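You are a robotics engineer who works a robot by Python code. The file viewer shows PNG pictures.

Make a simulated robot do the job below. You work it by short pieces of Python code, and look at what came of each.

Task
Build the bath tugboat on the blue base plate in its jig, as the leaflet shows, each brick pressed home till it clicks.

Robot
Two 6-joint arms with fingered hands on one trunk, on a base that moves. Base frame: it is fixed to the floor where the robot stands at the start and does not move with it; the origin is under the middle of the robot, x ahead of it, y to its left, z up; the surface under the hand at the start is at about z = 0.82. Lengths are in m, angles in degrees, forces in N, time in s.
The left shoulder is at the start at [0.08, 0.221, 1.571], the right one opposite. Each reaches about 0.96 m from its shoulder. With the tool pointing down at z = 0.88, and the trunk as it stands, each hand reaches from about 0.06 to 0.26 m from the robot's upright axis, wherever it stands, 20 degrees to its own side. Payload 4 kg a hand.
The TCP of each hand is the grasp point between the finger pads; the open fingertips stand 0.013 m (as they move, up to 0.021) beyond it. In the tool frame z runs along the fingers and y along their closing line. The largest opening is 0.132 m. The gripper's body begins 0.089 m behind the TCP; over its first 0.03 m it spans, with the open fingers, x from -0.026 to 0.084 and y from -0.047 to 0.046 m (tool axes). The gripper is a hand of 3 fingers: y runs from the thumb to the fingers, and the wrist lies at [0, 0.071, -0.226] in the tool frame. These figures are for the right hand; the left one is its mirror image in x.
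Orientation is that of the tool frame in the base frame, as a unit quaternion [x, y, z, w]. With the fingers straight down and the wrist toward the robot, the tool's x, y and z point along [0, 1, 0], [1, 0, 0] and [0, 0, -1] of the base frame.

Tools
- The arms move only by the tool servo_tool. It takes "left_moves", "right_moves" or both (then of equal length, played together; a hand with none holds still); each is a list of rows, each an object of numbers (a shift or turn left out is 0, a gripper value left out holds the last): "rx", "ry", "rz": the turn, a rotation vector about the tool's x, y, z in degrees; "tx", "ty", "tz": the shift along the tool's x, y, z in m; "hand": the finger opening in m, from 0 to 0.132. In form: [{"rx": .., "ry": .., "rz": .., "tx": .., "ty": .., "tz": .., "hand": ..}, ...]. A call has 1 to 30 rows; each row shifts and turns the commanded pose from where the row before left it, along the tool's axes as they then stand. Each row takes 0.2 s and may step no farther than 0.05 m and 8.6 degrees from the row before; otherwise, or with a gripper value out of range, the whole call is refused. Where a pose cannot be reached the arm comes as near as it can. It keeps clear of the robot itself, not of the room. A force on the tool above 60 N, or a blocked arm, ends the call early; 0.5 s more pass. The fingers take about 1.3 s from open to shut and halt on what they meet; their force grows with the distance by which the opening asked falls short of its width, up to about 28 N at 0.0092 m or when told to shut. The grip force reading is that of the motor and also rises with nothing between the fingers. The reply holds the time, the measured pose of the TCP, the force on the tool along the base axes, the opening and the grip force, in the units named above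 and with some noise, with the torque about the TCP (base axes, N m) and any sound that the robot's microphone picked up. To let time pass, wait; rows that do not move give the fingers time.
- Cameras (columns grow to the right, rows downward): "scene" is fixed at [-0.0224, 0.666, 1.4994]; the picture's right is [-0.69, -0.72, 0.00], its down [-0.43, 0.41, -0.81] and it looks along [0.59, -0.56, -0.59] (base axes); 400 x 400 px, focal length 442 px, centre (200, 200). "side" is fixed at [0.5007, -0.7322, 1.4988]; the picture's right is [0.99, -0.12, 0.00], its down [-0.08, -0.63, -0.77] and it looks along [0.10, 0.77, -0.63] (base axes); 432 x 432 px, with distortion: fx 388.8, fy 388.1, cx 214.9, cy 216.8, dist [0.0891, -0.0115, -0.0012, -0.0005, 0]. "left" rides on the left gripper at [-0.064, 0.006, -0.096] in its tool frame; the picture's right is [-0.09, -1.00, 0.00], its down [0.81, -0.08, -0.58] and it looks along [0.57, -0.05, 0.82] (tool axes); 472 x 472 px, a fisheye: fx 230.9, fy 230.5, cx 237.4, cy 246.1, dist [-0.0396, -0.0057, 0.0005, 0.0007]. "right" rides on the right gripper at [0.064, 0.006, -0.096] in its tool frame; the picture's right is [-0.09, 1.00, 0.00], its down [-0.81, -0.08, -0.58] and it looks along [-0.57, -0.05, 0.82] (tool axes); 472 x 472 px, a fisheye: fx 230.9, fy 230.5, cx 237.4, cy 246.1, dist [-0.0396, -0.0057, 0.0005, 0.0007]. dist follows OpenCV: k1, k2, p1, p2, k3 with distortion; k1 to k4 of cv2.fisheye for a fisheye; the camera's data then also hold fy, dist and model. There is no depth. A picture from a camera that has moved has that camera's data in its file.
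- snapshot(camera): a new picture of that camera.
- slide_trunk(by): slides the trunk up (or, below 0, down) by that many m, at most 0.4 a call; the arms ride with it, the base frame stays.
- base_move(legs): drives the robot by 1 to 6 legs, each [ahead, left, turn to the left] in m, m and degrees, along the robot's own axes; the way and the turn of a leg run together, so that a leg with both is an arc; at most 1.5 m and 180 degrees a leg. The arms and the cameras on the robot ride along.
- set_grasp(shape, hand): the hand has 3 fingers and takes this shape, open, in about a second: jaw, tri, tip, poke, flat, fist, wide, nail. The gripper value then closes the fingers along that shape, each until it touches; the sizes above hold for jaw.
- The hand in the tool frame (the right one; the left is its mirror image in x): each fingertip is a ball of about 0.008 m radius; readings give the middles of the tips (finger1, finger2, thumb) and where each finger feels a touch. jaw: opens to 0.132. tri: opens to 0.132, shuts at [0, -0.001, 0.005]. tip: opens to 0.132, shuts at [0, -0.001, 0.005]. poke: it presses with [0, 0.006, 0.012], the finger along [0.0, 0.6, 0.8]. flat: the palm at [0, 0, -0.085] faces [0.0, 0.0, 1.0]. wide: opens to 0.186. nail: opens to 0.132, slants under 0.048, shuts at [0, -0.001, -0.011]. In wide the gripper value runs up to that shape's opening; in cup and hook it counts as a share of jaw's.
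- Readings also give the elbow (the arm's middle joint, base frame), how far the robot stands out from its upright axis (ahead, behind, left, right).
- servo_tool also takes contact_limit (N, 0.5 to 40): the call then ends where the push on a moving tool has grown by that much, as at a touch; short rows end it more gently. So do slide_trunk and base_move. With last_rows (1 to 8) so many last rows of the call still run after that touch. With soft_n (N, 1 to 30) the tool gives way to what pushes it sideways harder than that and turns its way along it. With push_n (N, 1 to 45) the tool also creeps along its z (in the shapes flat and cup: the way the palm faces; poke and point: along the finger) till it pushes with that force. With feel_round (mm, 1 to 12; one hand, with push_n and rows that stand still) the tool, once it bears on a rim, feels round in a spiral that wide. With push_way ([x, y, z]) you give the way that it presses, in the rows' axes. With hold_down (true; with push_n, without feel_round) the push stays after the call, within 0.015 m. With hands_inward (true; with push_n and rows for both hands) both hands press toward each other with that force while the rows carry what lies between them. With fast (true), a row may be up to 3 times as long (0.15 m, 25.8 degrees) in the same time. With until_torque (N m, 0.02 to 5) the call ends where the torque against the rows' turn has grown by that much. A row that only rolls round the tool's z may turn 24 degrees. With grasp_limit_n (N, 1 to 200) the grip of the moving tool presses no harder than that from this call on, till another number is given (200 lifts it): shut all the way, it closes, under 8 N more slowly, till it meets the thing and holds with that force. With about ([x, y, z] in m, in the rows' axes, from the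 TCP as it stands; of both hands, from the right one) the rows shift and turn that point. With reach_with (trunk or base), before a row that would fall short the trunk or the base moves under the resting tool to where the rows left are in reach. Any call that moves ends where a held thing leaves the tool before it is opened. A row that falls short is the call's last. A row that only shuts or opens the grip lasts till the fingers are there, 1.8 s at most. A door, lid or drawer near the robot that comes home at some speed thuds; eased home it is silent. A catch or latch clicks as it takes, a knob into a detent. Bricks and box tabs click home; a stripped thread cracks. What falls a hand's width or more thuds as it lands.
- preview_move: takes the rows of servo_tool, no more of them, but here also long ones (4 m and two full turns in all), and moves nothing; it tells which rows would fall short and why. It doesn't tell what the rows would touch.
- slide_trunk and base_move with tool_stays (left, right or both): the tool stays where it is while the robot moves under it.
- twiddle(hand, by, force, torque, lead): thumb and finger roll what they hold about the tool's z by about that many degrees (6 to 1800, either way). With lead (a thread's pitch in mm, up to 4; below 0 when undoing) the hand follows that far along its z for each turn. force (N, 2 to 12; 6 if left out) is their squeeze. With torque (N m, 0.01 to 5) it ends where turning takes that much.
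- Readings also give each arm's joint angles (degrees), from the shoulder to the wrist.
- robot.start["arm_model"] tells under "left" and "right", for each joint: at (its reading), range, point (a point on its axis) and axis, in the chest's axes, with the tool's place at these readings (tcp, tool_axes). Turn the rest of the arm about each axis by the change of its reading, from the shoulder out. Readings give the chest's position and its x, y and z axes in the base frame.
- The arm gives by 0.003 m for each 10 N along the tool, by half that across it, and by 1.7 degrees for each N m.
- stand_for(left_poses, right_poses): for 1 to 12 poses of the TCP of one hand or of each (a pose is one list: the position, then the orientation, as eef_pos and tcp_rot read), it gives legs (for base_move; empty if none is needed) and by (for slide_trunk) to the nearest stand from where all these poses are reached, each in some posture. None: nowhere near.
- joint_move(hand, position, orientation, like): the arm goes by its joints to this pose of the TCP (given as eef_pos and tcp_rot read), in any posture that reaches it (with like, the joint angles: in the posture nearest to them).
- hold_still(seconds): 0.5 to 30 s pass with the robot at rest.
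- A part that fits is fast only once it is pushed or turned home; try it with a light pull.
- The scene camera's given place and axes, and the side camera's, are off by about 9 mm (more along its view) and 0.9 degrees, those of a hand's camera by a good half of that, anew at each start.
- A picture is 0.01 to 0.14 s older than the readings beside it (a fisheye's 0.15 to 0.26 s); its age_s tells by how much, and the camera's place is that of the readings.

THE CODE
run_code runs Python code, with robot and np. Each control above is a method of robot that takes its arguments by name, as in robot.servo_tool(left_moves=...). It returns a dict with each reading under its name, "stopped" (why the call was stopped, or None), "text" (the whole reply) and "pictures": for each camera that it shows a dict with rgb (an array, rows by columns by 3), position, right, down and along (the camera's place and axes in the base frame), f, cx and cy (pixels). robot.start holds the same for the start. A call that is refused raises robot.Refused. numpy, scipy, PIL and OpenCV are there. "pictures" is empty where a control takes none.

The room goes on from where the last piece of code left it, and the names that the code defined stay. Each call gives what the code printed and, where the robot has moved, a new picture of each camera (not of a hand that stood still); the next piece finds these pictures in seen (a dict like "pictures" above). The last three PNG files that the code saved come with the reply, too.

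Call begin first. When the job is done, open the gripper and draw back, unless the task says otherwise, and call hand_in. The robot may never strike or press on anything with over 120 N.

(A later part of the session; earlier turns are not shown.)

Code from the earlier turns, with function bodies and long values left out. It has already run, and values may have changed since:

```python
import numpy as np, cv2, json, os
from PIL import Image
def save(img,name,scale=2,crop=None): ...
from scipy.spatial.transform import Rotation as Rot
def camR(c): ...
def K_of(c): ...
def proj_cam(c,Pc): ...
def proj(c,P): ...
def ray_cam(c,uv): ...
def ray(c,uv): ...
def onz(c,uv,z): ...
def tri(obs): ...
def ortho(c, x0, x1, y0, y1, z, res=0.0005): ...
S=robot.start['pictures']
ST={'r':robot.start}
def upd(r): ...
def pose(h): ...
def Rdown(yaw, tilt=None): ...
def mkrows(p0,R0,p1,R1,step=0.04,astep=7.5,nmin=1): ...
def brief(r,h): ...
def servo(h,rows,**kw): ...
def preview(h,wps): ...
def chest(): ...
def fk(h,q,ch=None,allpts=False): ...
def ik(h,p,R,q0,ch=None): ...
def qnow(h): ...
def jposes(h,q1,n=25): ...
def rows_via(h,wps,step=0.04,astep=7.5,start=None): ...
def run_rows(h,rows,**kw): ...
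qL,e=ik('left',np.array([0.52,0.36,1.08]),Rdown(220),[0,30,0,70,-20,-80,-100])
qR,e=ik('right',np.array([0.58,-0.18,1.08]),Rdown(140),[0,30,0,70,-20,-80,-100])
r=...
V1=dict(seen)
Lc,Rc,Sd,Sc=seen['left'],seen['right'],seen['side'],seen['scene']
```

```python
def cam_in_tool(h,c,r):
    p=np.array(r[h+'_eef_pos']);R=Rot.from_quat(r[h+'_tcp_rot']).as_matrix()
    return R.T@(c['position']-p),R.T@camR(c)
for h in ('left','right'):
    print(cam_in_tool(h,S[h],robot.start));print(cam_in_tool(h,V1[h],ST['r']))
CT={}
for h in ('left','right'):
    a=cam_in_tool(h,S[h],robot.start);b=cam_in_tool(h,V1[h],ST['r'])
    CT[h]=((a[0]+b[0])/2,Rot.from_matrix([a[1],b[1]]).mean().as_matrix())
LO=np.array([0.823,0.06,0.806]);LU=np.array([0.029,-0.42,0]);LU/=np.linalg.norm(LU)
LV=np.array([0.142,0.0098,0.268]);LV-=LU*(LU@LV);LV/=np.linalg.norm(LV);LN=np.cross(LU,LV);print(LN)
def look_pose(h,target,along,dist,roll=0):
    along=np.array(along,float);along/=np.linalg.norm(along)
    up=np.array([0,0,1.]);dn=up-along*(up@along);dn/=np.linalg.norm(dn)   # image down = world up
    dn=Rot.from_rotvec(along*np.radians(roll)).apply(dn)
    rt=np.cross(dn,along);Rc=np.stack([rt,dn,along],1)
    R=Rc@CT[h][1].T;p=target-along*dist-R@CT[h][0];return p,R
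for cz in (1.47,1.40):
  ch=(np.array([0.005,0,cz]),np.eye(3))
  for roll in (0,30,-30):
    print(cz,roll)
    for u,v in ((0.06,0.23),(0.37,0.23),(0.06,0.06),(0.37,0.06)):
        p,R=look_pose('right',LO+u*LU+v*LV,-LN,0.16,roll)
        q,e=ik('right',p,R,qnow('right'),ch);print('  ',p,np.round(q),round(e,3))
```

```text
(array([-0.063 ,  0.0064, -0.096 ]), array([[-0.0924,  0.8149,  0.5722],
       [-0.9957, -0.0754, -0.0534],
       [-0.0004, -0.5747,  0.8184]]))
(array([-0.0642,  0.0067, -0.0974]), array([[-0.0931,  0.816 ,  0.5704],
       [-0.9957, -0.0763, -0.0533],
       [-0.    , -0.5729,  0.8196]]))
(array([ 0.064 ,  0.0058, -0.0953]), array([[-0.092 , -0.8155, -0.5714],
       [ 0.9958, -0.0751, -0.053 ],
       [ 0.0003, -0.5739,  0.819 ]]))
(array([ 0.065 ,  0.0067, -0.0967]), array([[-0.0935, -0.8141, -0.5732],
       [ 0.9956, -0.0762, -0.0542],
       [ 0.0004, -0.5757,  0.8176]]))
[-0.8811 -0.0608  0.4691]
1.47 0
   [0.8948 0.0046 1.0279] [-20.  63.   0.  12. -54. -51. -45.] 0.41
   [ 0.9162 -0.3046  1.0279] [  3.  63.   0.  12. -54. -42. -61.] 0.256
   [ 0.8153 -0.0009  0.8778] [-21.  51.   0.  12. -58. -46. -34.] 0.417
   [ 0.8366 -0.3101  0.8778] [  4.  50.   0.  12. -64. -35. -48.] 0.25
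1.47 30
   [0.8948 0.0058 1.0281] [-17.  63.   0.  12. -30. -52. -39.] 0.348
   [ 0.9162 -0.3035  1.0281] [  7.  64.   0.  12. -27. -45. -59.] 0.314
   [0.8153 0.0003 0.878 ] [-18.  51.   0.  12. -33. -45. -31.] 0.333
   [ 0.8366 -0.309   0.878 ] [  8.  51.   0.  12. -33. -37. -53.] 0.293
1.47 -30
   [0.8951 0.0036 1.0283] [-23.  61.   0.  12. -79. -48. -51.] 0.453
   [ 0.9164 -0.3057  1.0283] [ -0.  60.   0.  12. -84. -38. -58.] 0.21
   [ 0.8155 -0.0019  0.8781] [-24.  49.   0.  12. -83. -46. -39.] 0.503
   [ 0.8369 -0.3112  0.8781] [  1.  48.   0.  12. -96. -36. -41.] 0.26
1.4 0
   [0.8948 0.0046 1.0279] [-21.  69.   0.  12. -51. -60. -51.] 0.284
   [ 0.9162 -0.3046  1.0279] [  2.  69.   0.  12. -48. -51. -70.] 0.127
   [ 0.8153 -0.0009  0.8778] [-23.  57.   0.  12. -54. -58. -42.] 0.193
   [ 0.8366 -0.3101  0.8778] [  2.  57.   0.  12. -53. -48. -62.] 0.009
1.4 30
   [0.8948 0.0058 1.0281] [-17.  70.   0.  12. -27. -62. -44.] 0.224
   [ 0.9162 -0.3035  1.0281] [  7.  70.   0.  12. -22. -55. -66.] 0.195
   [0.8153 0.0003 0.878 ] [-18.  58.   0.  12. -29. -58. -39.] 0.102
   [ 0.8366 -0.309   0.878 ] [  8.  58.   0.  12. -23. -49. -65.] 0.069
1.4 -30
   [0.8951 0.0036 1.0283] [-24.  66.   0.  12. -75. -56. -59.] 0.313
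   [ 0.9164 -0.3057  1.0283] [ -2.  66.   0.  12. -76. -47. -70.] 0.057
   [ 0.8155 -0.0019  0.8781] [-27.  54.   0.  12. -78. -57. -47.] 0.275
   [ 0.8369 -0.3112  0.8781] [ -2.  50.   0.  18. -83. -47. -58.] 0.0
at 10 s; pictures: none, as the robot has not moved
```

```python
Sc=S['scene'];Sd=S['side']
print('leg foot',onz(Sc,(1060/3,893/3),0.0))
for z in (0.1,0.15,0.2,0.25): print(z,'beam front edge',onz(Sc,np.array([[940,795],[520,1195]])/3,z)[:,:2].ravel(), 'rail',onz(Sc,np.array([[1050,860]])/3,z)[0,:2])
print('table front',onz(Sc,np.array([[1190,470],[370,1190]])/3,0.80))
for z in (0.2,0.25,0.3): print('base front',z,onz(Sd,[[115,350],[112,430],[90,326]],z)[:,:2].ravel())
for bx in (0.08,0.12):
  ch=(np.array([0.005+bx,0,1.40]),np.eye(3))
  for roll in (0,30,60):
    print(bx,roll)
    for u,v in ((0.06,0.23),(0.37,0.23),(0.06,0.06),(0.37,0.06)):
        p,R=look_pose('right',LO+u*LU+v*LV,-LN,0.16,roll)
        q,e=ik('right',p,R,qnow('right'),ch);print('  ',p,np.round(q),round(e,3))
```

```text
leg foot [[ 0.4699 -0.7387  0.    ]]
0.1 beam front edge [ 0.6617 -0.6854  0.6183  0.1787] rail [ 0.479 -0.689]
0.15 beam front edge [ 0.6372 -0.6372  0.5954  0.1961] rail [ 0.4611 -0.6406]
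0.2 beam front edge [ 0.6128 -0.5889  0.5725  0.2135] rail [ 0.4432 -0.5922]
0.25 beam front edge [ 0.5883 -0.5406  0.5496  0.2309] rail [ 0.4253 -0.5438]
table front [[ 0.4175 -0.5964  0.8   ]
 [ 0.3576  0.481   0.8   ]]
base front 0.2 [ 0.2358  0.1215  0.2505 -0.1545  0.1319  0.2396]
base front 0.25 [ 0.246   0.0886  0.2601 -0.1767  0.1461  0.2022]
base front 0.3 [ 0.2562  0.0558  0.2698 -0.1989  0.1603  0.1648]
0.08 0
   [0.8948 0.0046 1.0279] [-25.  60.   0.  33. -48. -84. -63.] 0.0
   [ 0.9162 -0.3046  1.0279] [  2.  48.   0.  56. -38. -73. -90.] 0.0
   [ 0.8153 -0.0009  0.8778] [-28.  41.   0.  44. -49. -80. -55.] 0.0
   [ 0.8366 -0.3101  0.8778] [  3.  30.   0.  63. -41. -64. -83.] 0.0
0.08 30
   [0.8948 0.0058 1.0281] [-19.  55.   0.  45. -25. -89. -53.] 0.0
   [ 0.9162 -0.3035  1.0281] [  8.  53.   0.  50. -17. -82. -79.] 0.0
   [0.8153 0.0003 0.878 ] [-21.  36.   0.  55. -25. -82. -48.] 0.0
   [ 0.8366 -0.309   0.878 ] [  9.  34.   0.  59. -17. -72. -77.] 0.0
0.08 60
   [0.8951 0.0066 1.0288] [-13.  49.   0.  54.  -1. -90. -40.] 0.0
   [ 0.9165 -0.3026  1.0288] [ 14.  55.   0.  42.   5. -85. -67.] 0.0
   [0.8156 0.0012 0.8786] [-14.  31.   0.  61.  -1. -79. -38.] 0.0
   [ 0.8369 -0.3081  0.8786] [ 16.  37.   0.  51.   6. -76. -70.] 0.0
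0.12 0
   [0.8948 0.0046 1.0279] [-26.  49.   0.  54. -48. -92. -70.] 0.0
   [ 0.9162 -0.3046  1.0279] [  2.  40.   0.  71. -37. -78. -95.] 0.0
   [ 0.8153 -0.0009  0.8778] [-29.  33.   0.  59. -49. -86. -59.] 0.0
   [ 0.8366 -0.3101  0.8778] [  3.  23.   0.  74. -40. -67. -86.] 0.0
0.12 30
   [0.8948 0.0058 1.0281] [-20.  47.   0.  62. -25. -97. -56.] 0.0
   [ 0.9162 -0.3035  1.0281] [  8.  44.   0.  65. -17. -89. -82.] 0.0
   [0.8153 0.0003 0.878 ] [-22.  29.   0.  67. -25. -87. -49.] 0.0
   [ 0.8366 -0.309   0.878 ] [ 10.  27.   0.  71. -17. -77. -80.] 0.0
0.12 60
   [0.8951 0.0066 1.0288] [-14.  41.   0.  69.  -1. -97. -39.] 0.0
   [ 0.9165 -0.3026  1.0288] [ 15.  46.   0.  60.   5. -94. -67.] 0.0
   [0.8156 0.0012 0.8786] [-16.  24.   0.  72.  -2. -83. -37.] 0.0
   [ 0.8369 -0.3081  0.8786] [ 17.  29.   0.  64.   6. -82. -70.] 0.0
at 10 s; pictures: none, as the robot has not moved
```

```python
r=upd(robot.base_move(legs=[[0.09,0,0]]));print(r['stopped'],r['robot x, y, heading'])
r=upd(robot.slide_trunk(by=-0.08));print(r['stopped'])
r=upd(robot.slide_trunk(by=-0.09,tool_stays='both'));print(r['text'])
```

```text
None [0.0878, 0.0005, 0.3]
None
time: 15.3
left_eef_pos: [0.6102, 0.3597, 1.0024]
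left_tcp_rot: [0.907, -0.421, 0.0, 0.002]
left_force: [-0.5, -0.1, -0.3]
left_torque: [0.04, 0.02, -0.04]
left_opening: 0.1319
left_grip_force: 0.1
left_shape: jaw
left_fingertips: [[-0.0118, 0.0733, 0.0049], [0.0126, 0.0743, 0.0053], [-0.0003, -0.0752, 0.0035]]
left_joint angles: [13.8, 10.5, 0.0, 119.1, -16.5, -92.6, -159.8]
left_elbow: [0.2732, 0.2456, 1.04]
right_eef_pos: [0.6707, -0.1808, 1.0006]
right_tcp_rot: [-0.422, 0.906, 0.002, 0.0]
right_force: [-0.5, -0.3, 0.2]
right_torque: [-0.02, -0.01, 0.02]
right_opening: 0.1318
right_grip_force: 0.0
right_shape: jaw
right_fingertips: [[0.0115, 0.074, 0.0047], [-0.0118, 0.074, 0.0044], [-0.0006, -0.0754, 0.0039]]
right_joint angles: [-11.0, 17.9, 0.0, 108.1, -30.1, -96.9, -140.6]
right_elbow: [0.3202, -0.1921, 1.0626]
trunk travel left (down, up): [-0.654, 0.186]
robot x, y, heading: [0.0879, 0.0005, 0.3]
stands out: [0.652, 0.29, 0.43, 0.304]
chest position: [0.0948, 0.0013, 1.4019]
chest axes: [[1.0, 0.0, -0.0027], [0.0, 1.0, -0.0005], [0.0027, 0.0005, 1.0]]
at 15 s; pictures: scene, right, left, side
```

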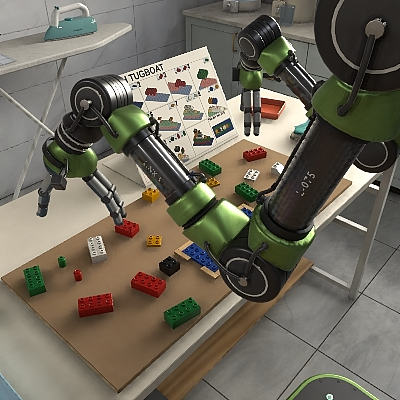

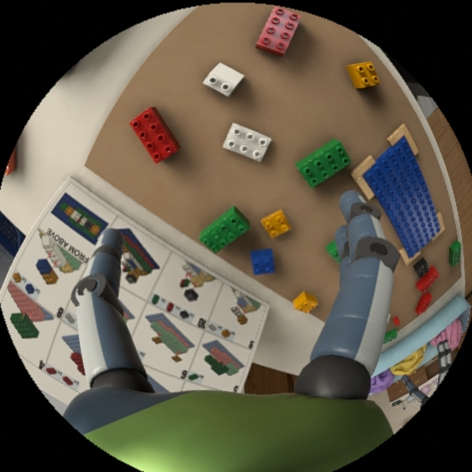

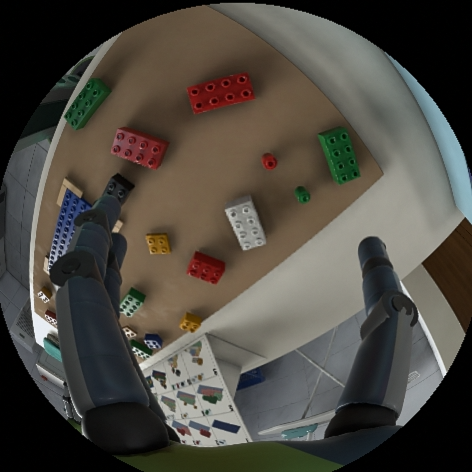

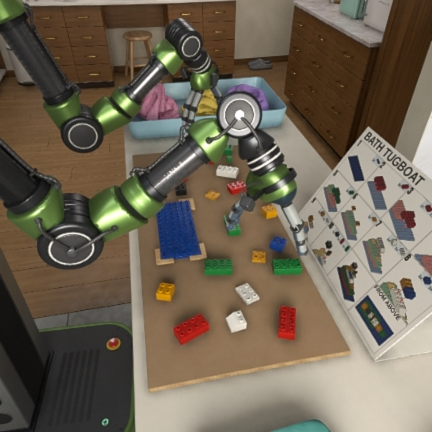

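```python
def goto(h,p,R,step=0.04,astep=7.5,**kw):
    r=run_rows(h,rows_via(h,[(np.array(p,float),R)],step,astep),**kw);return r
def snap(cam,wait=0.5):
    if wait: upd(robot.hold_still(seconds=wait))
    r=robot.snapshot(camera=cam)
    if 'left_eef_pos' in r: upd(r)
    c=dict(r['pictures'][cam]);c['r']={k:v for k,v in ST['r'].items() if k not in('pictures','text')}
    return c
def rect(c,O,U,V,u0,u1,v0,v1,res):
    us=np.arange(u0,u1,res);vs=np.arange(v1,v0,-res);UU,VV=np.meshgrid(us,vs)
    P=O+UU.reshape(-1,1)*U+VV.reshape(-1,1)*V
    uv=proj(c,P).reshape(UU.shape+(2,)).astype(np.float32)
    return cv2.remap(c['rgb'],uv[...,0],uv[...,1],cv2.INTER_CUBIC)
p,R=look_pose('right',LO+0.21*LU+0.16*LV,-LN,0.24,0);print(p)
r=goto('right',p,R);brief(r,'right')
c=snap('right');LP=[c]
Image.fromarray(rect(c,LO,LU,LV,-0.02,0.44,-0.02,0.32,0.0004)).save('a.png')
```

```text
[ 0.8019 -0.1521  1.0036]
t=17.3 right p=[ 0.802  -0.152   1.0021] yaw=98.9 z=[ 0.4505  0.0313 -0.8922] F=[0.4, 0.1, 0.2] T=[0.02, -0.01, 0.0] open=0.1318 g=0.0 stop=None
at 18 s; pictures: scene, right, side, a.png
```

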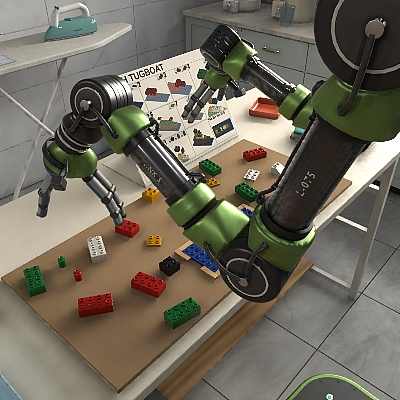

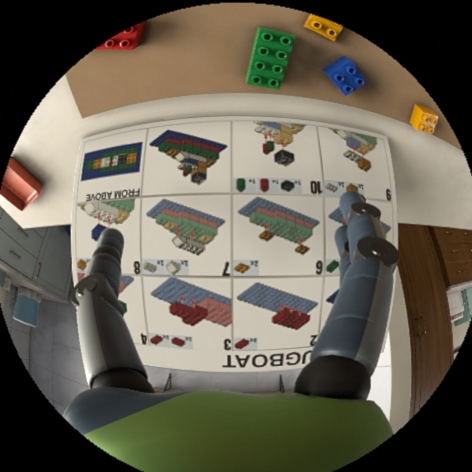

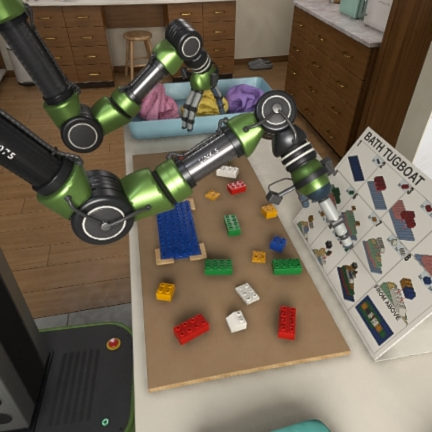

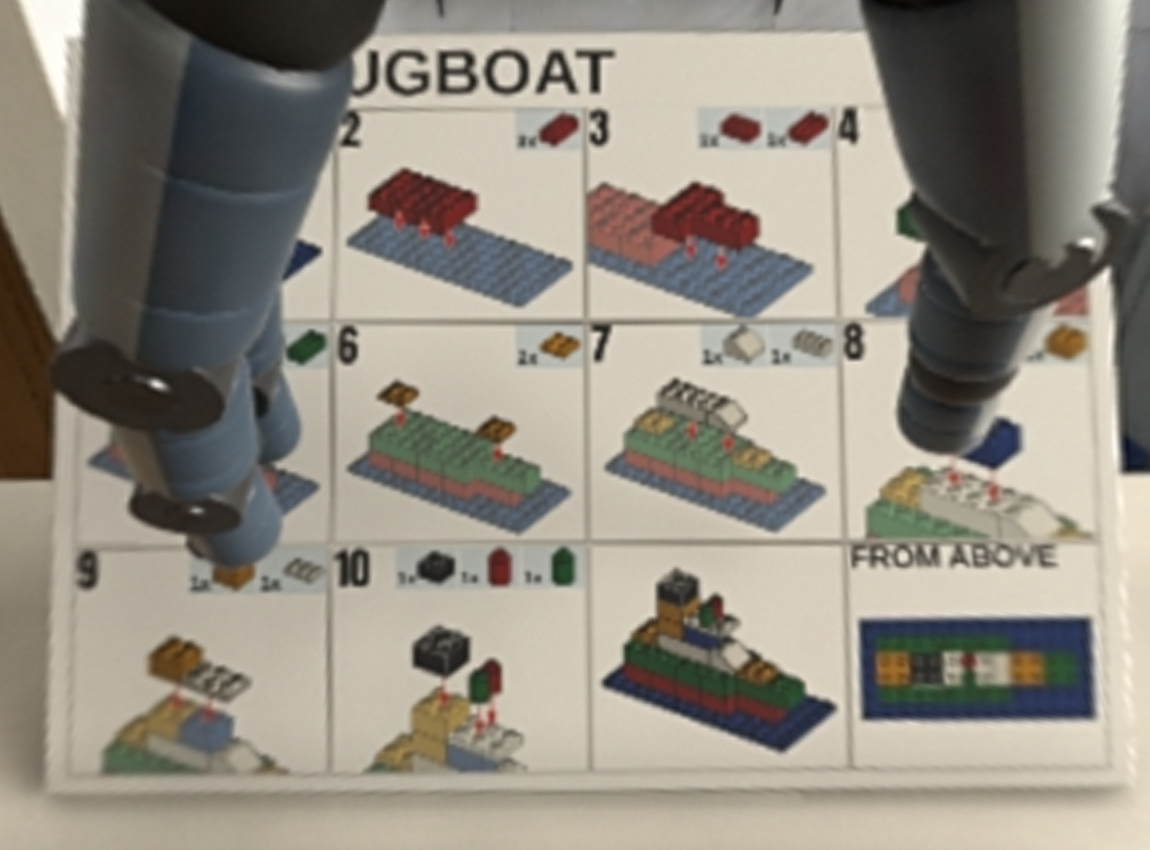

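```python
PU=[0.062,0.164,0.266,0.37];PV=[0.235,0.147,0.057]
PAN={}
def view_panel(i,d=0.16):
    u,v=PU[i%4],PV[i//4]
    p,R=look_pose('right',LO+u*LU+v*LV,-LN,d,0)
    r=goto('right',p,R,step=0.025)
    assert not r['stopped']
    cs=[snap('right')]+[snap('right',0) for k in range(3)]
    PAN[i]=cs; print(i,r['right_force'])
def panel_img(i,res=0.00014):
    u,v=PU[i%4],PV[i//4]
    return np.mean([rect(c,LO,LU,LV,u-0.056,u+0.056,v-0.048,v+0.048,res).astype(float) for c in PAN[i]],0).astype(np.uint8)
for i in (1,0,2,3): view_panel(i)
Image.fromarray(np.hstack([panel_img(0),panel_img(1)])).save('a.png')
Image.fromarray(np.hstack([panel_img(2),panel_img(3)])).save('b.png')
```

```text
1 [0.3, -0.5, -0.5]
0 [0.4, -0.1, -0.2]
2 [0.0, -0.6, 0.7]
3 [-1.1, -0.3, 0.0]
at 27 s; pictures: scene, right, side, a.png, b.png
```

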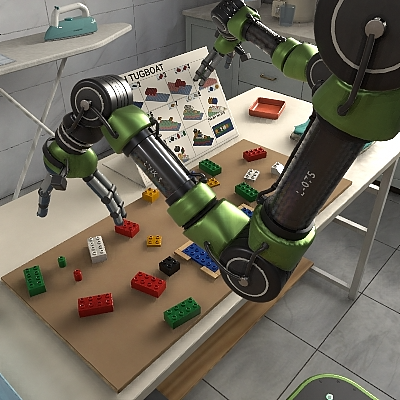

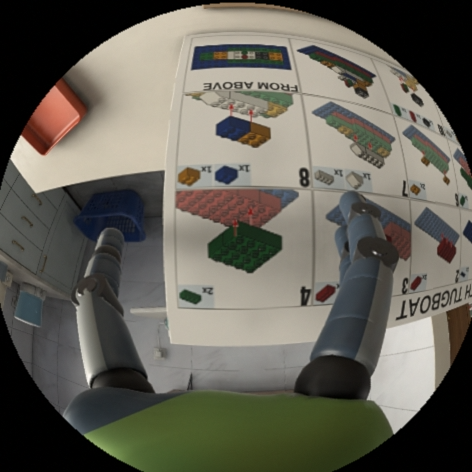

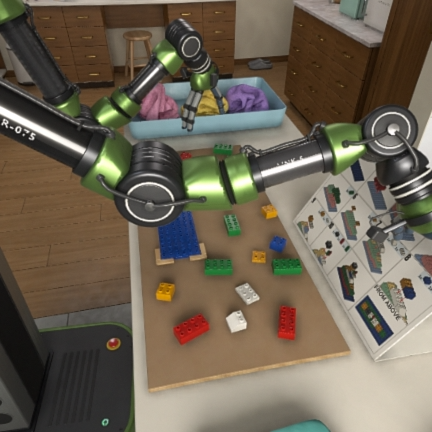

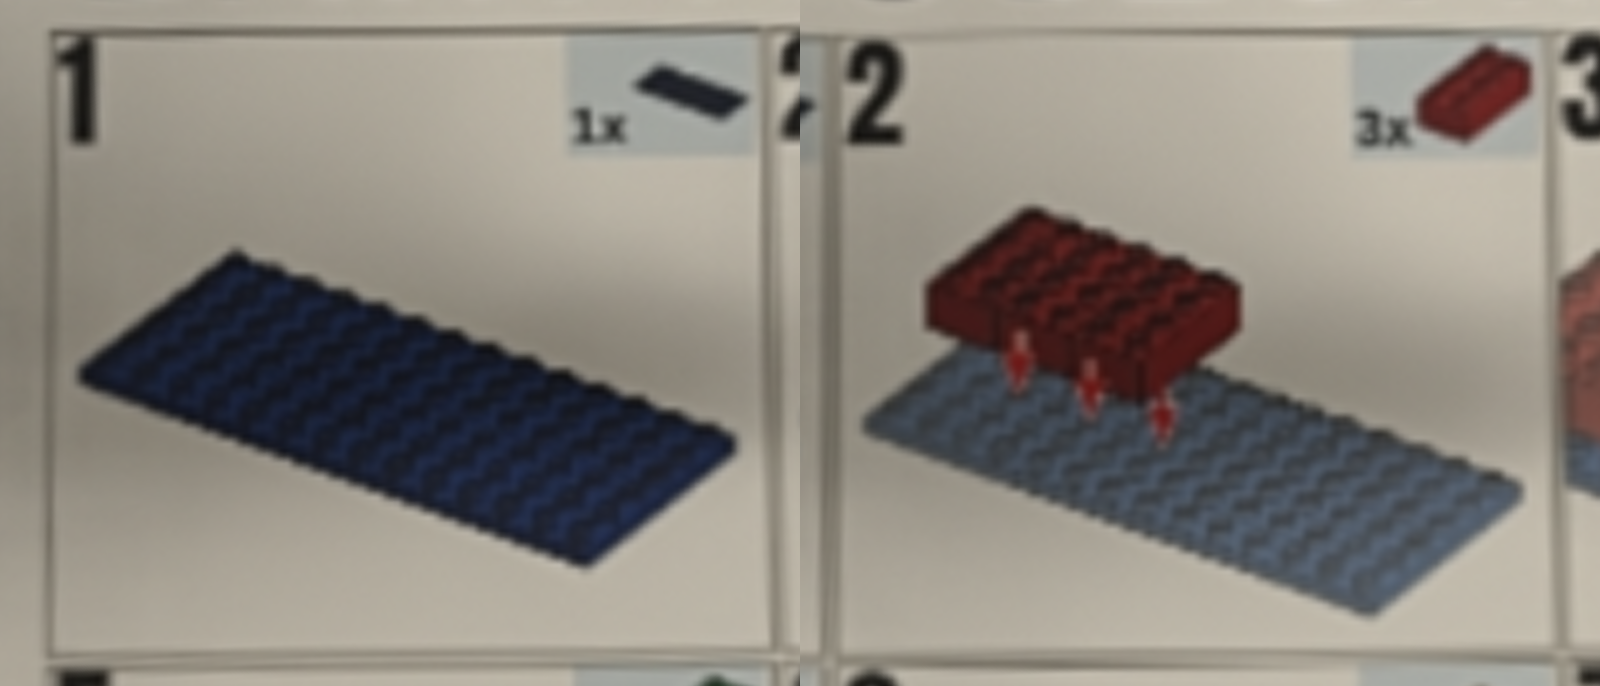

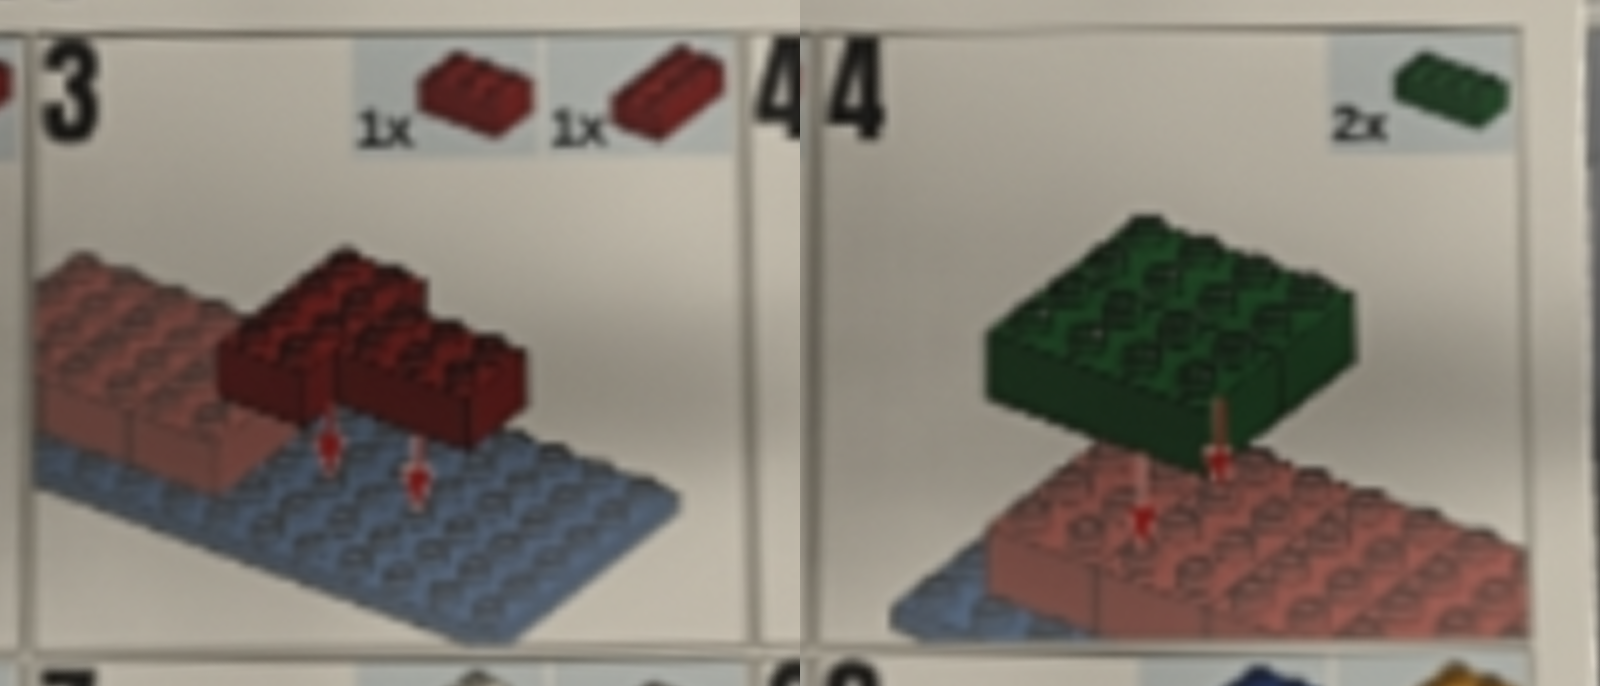

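```python
for i in (7,6,5,4): view_panel(i)
Image.fromarray(np.hstack([panel_img(4),panel_img(5)])).save('a.png')
Image.fromarray(np.hstack([panel_img(6),panel_img(7)])).save('b.png')
```

```text
7 [-0.1, -0.5, -0.4]
6 [0.4, 0.0, 0.3]
5 [0.7, -0.1, 0.3]
4 [0.0, 0.4, -0.4]
at 37 s; pictures: scene, right, side, a.png, b.png
```

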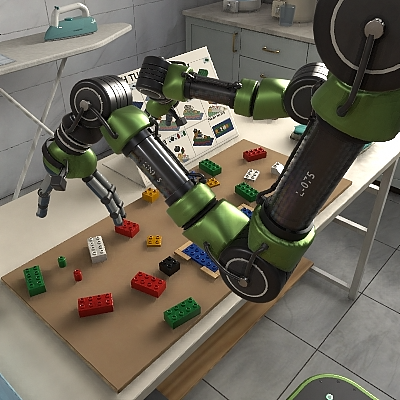

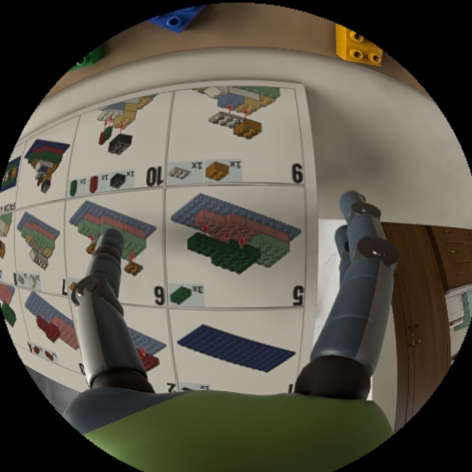

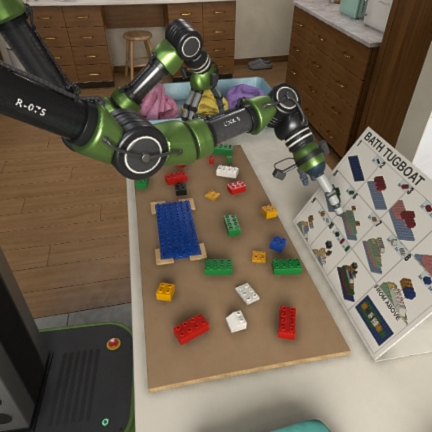

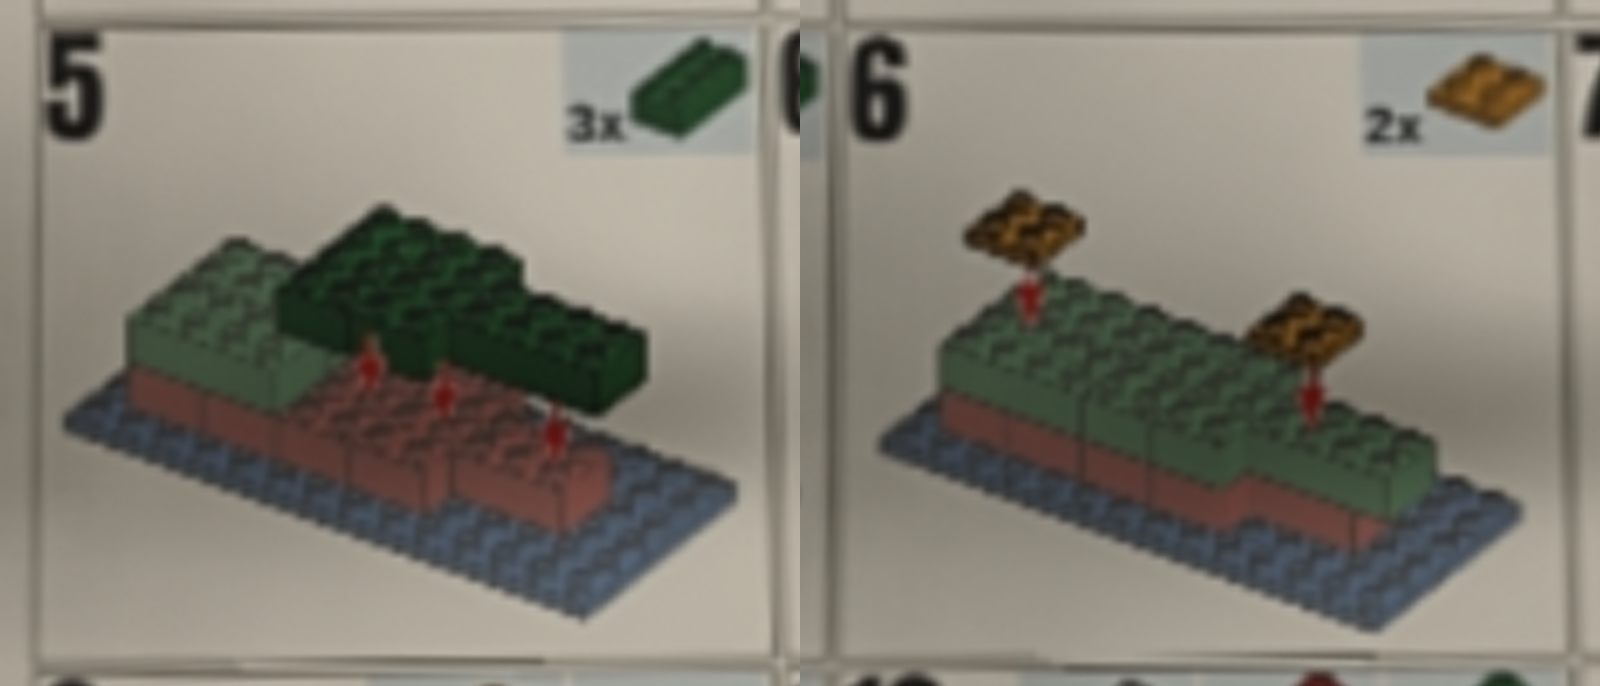

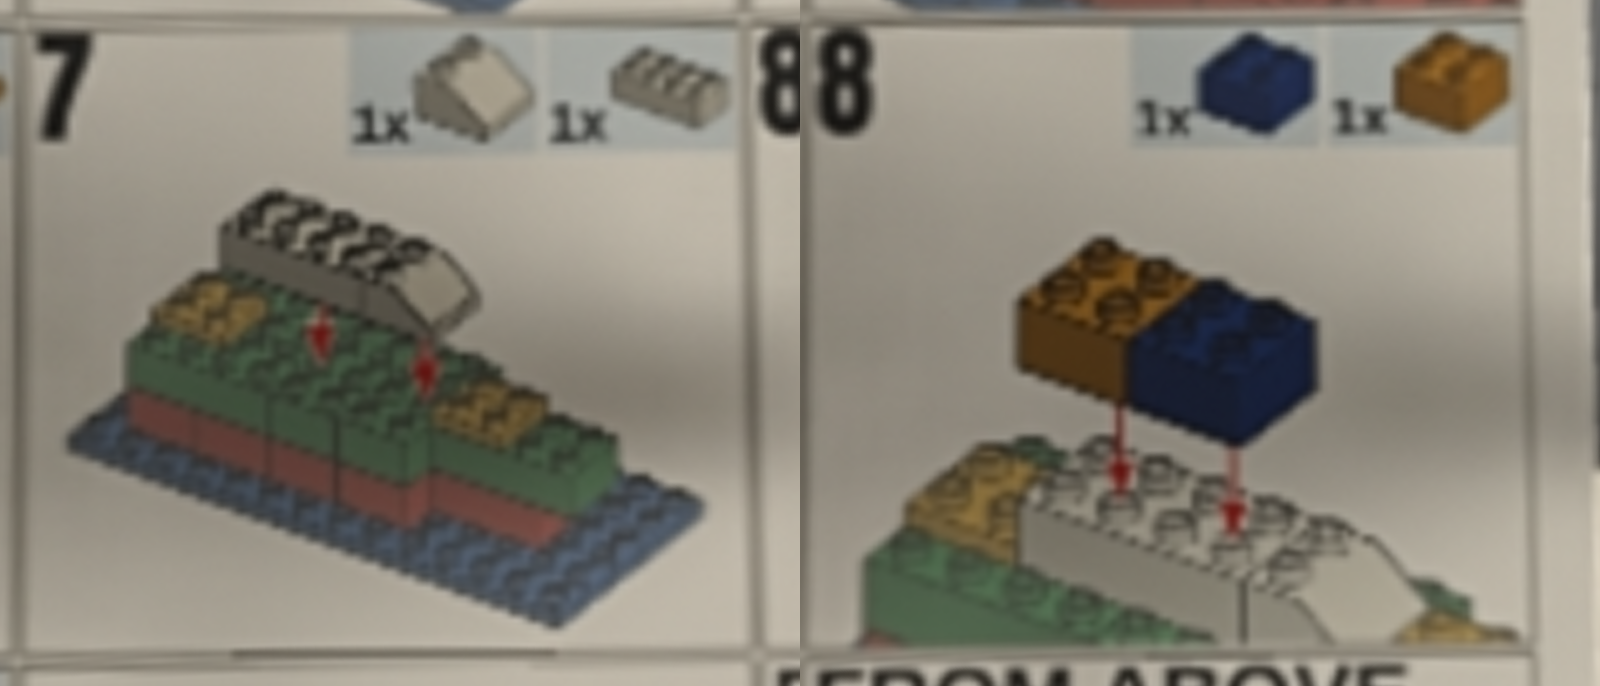

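```python
def view_panel2(i,d=0.165):
    u,v=PU[i%4],PV[i//4]
    p,R=look_pose('right',LO+u*LU+(v+0.012)*LV,-LN,d,0)
    r=goto('right',p,R,step=0.02)
    assert not r['stopped']
    cs=[snap('right')]+[snap('right',0) for k in range(3)]
    PAN[i]=cs; print(i,p,r['right_force'])
for i in (8,9,10,11): view_panel2(i)
Image.fromarray(np.hstack([panel_img(8),panel_img(9)])).save('a.png')
Image.fromarray(np.hstack([panel_img(10),panel_img(11)])).save('b.png')
```

```text
8 [ 0.8152 -0.0029  0.8881] [0.5, 0.7, -0.8]
9 [ 0.8222 -0.1046  0.8881] [-0.3, 0.2, 0.3]
10 [ 0.8293 -0.2064  0.8881] [-0.1, 0.2, 0.4]
11 [ 0.8364 -0.3101  0.8881] [0.5, 0.6, -0.1]
at 46 s; pictures: scene, right, side, a.png, b.png
```

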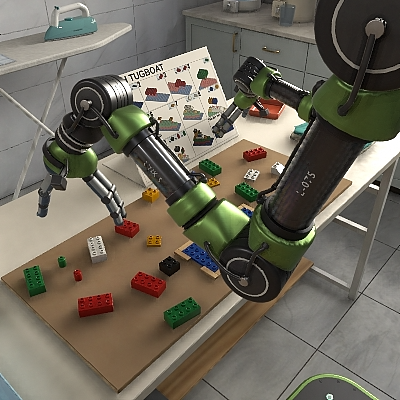

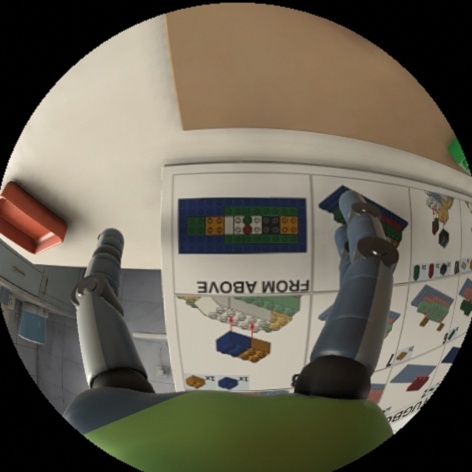

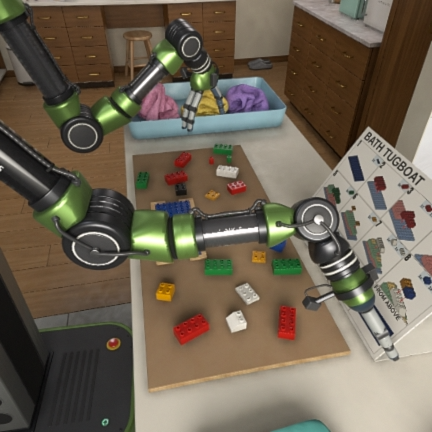

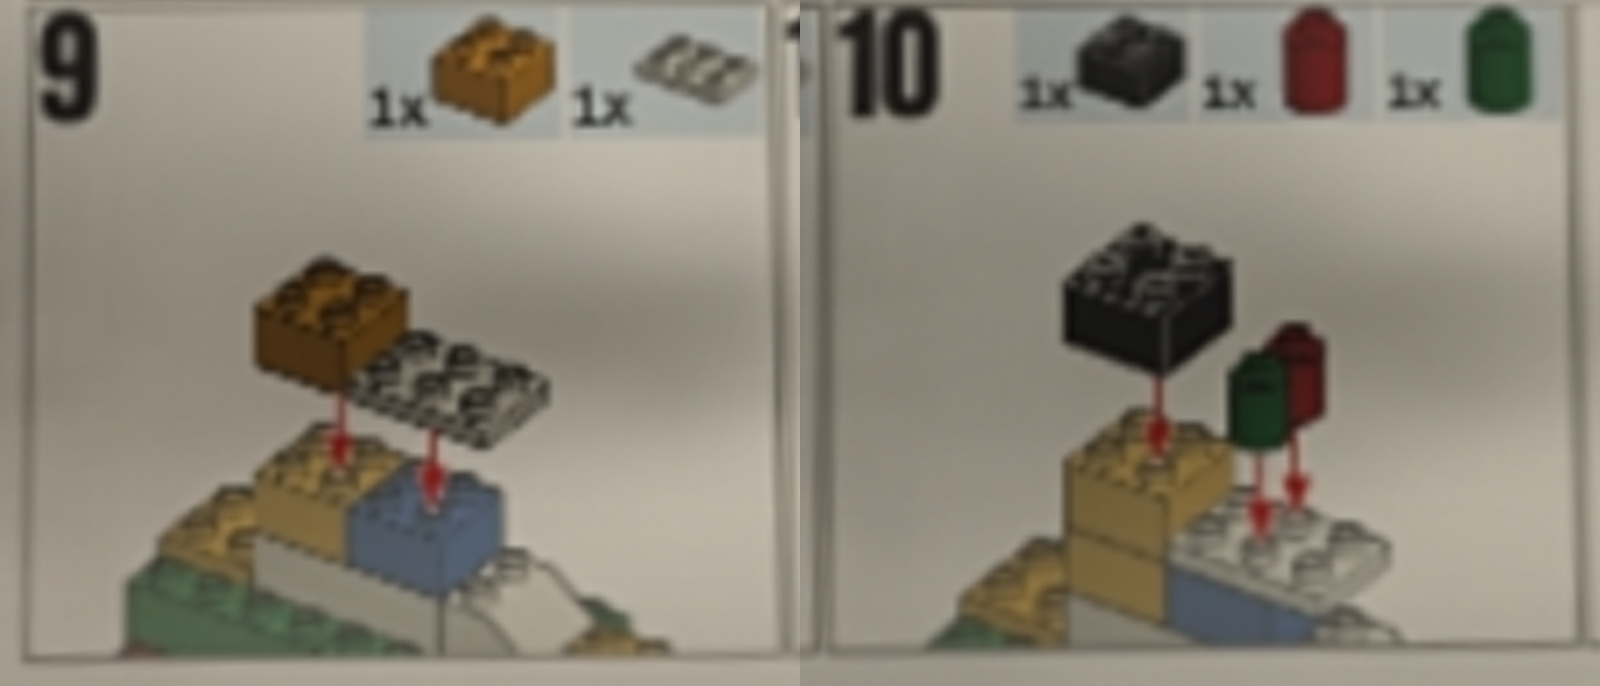

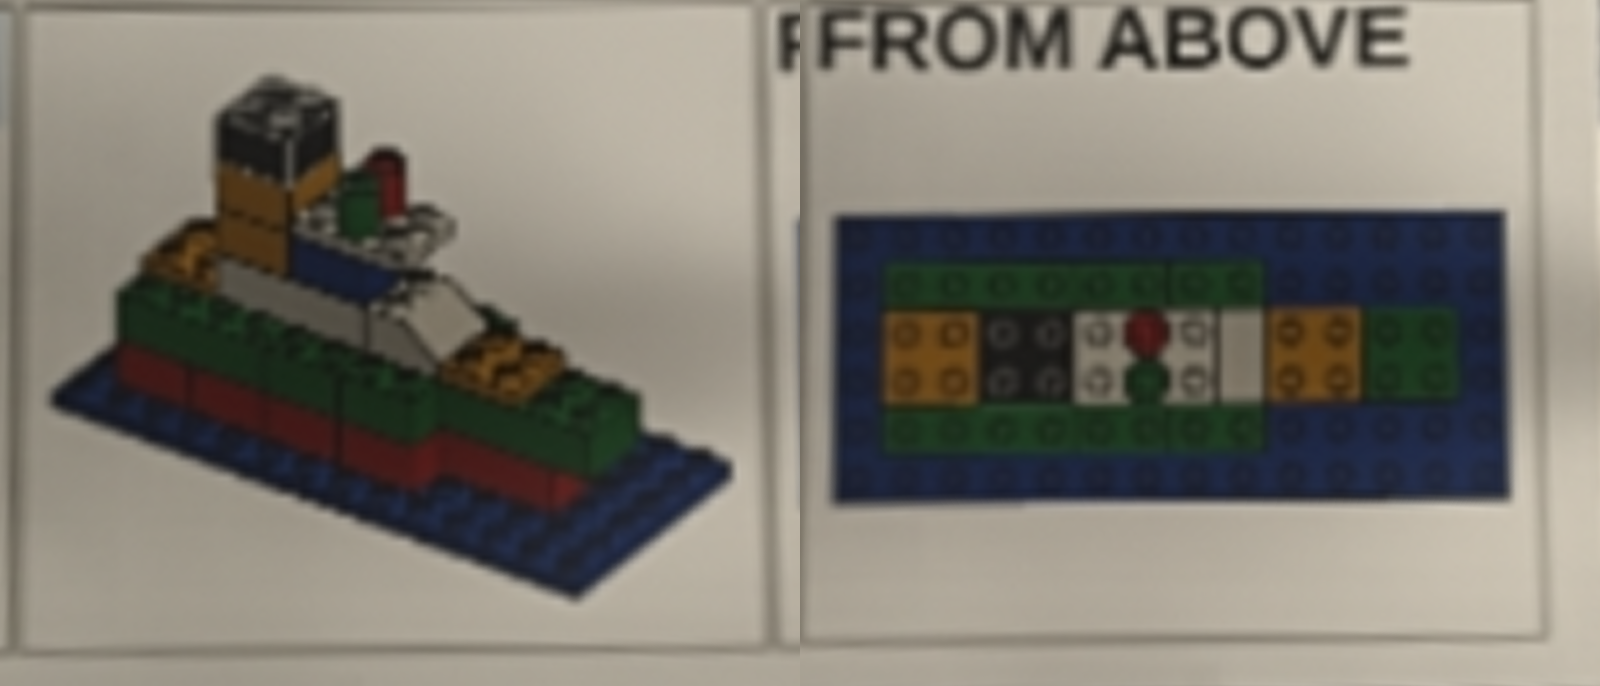

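```python
p,R=pose('right')
r=goto('right',p+np.array([-0.10,0.02,0.08]),R)
r=upd(robot.slide_trunk(by=0.06));print(r['stopped'])
print(ik('right',np.array([0.62,-0.12,1.0]),Rdown(150),qnow('right')),ik('right',np.array([0.5,0.03,0.93]),Rdown(183),qnow('right')))
r=goto('right',[0.62,-0.12,1.0],Rdown(150));brief(r,'right')
r=goto('right',[0.5,0.05,0.90],Rdown(183));brief(r,'right');print(qnow('right'),r['right_elbow'])
c=snap('right');save(c['rgb'],'a.png',3)
```

```text
None
(array([ -19.1302,    8.9425,    0.    ,  109.2843,  -29.0543,  -89.6176, -138.2521]), np.float64(3.6148698619519964e-15)) (array([ -43.2446,   -2.1726,    0.    ,  110.273 ,  -25.1802,  -76.8732, -140.9073]), np.float64(1.3146185525727152e-12))
t=51.1 right p=[ 0.6189 -0.1185  0.9995] yaw=149.8 z=[ 0.  0. -1.] F=[-1.2, -0.2, -0.2] T=[-0.01, 0.03, 0.0] open=0.1318 g=0.0 stop=None
t=53.1 right p=[0.5001 0.05   0.8992] yaw=-176.9 z=[ 0.0014  0.0015 -1.    ] F=[0.4, -0.5, -0.4] T=[0.02, 0.0, 0.0] open=0.1318 g=0.1 stop=None
[ -46.    -1.6    0.   104.6  -27.4  -73.1 -136.1] [0.1939, -0.2034, 1.0846]
at 54 s; pictures: scene, right, left, side, a.png
```

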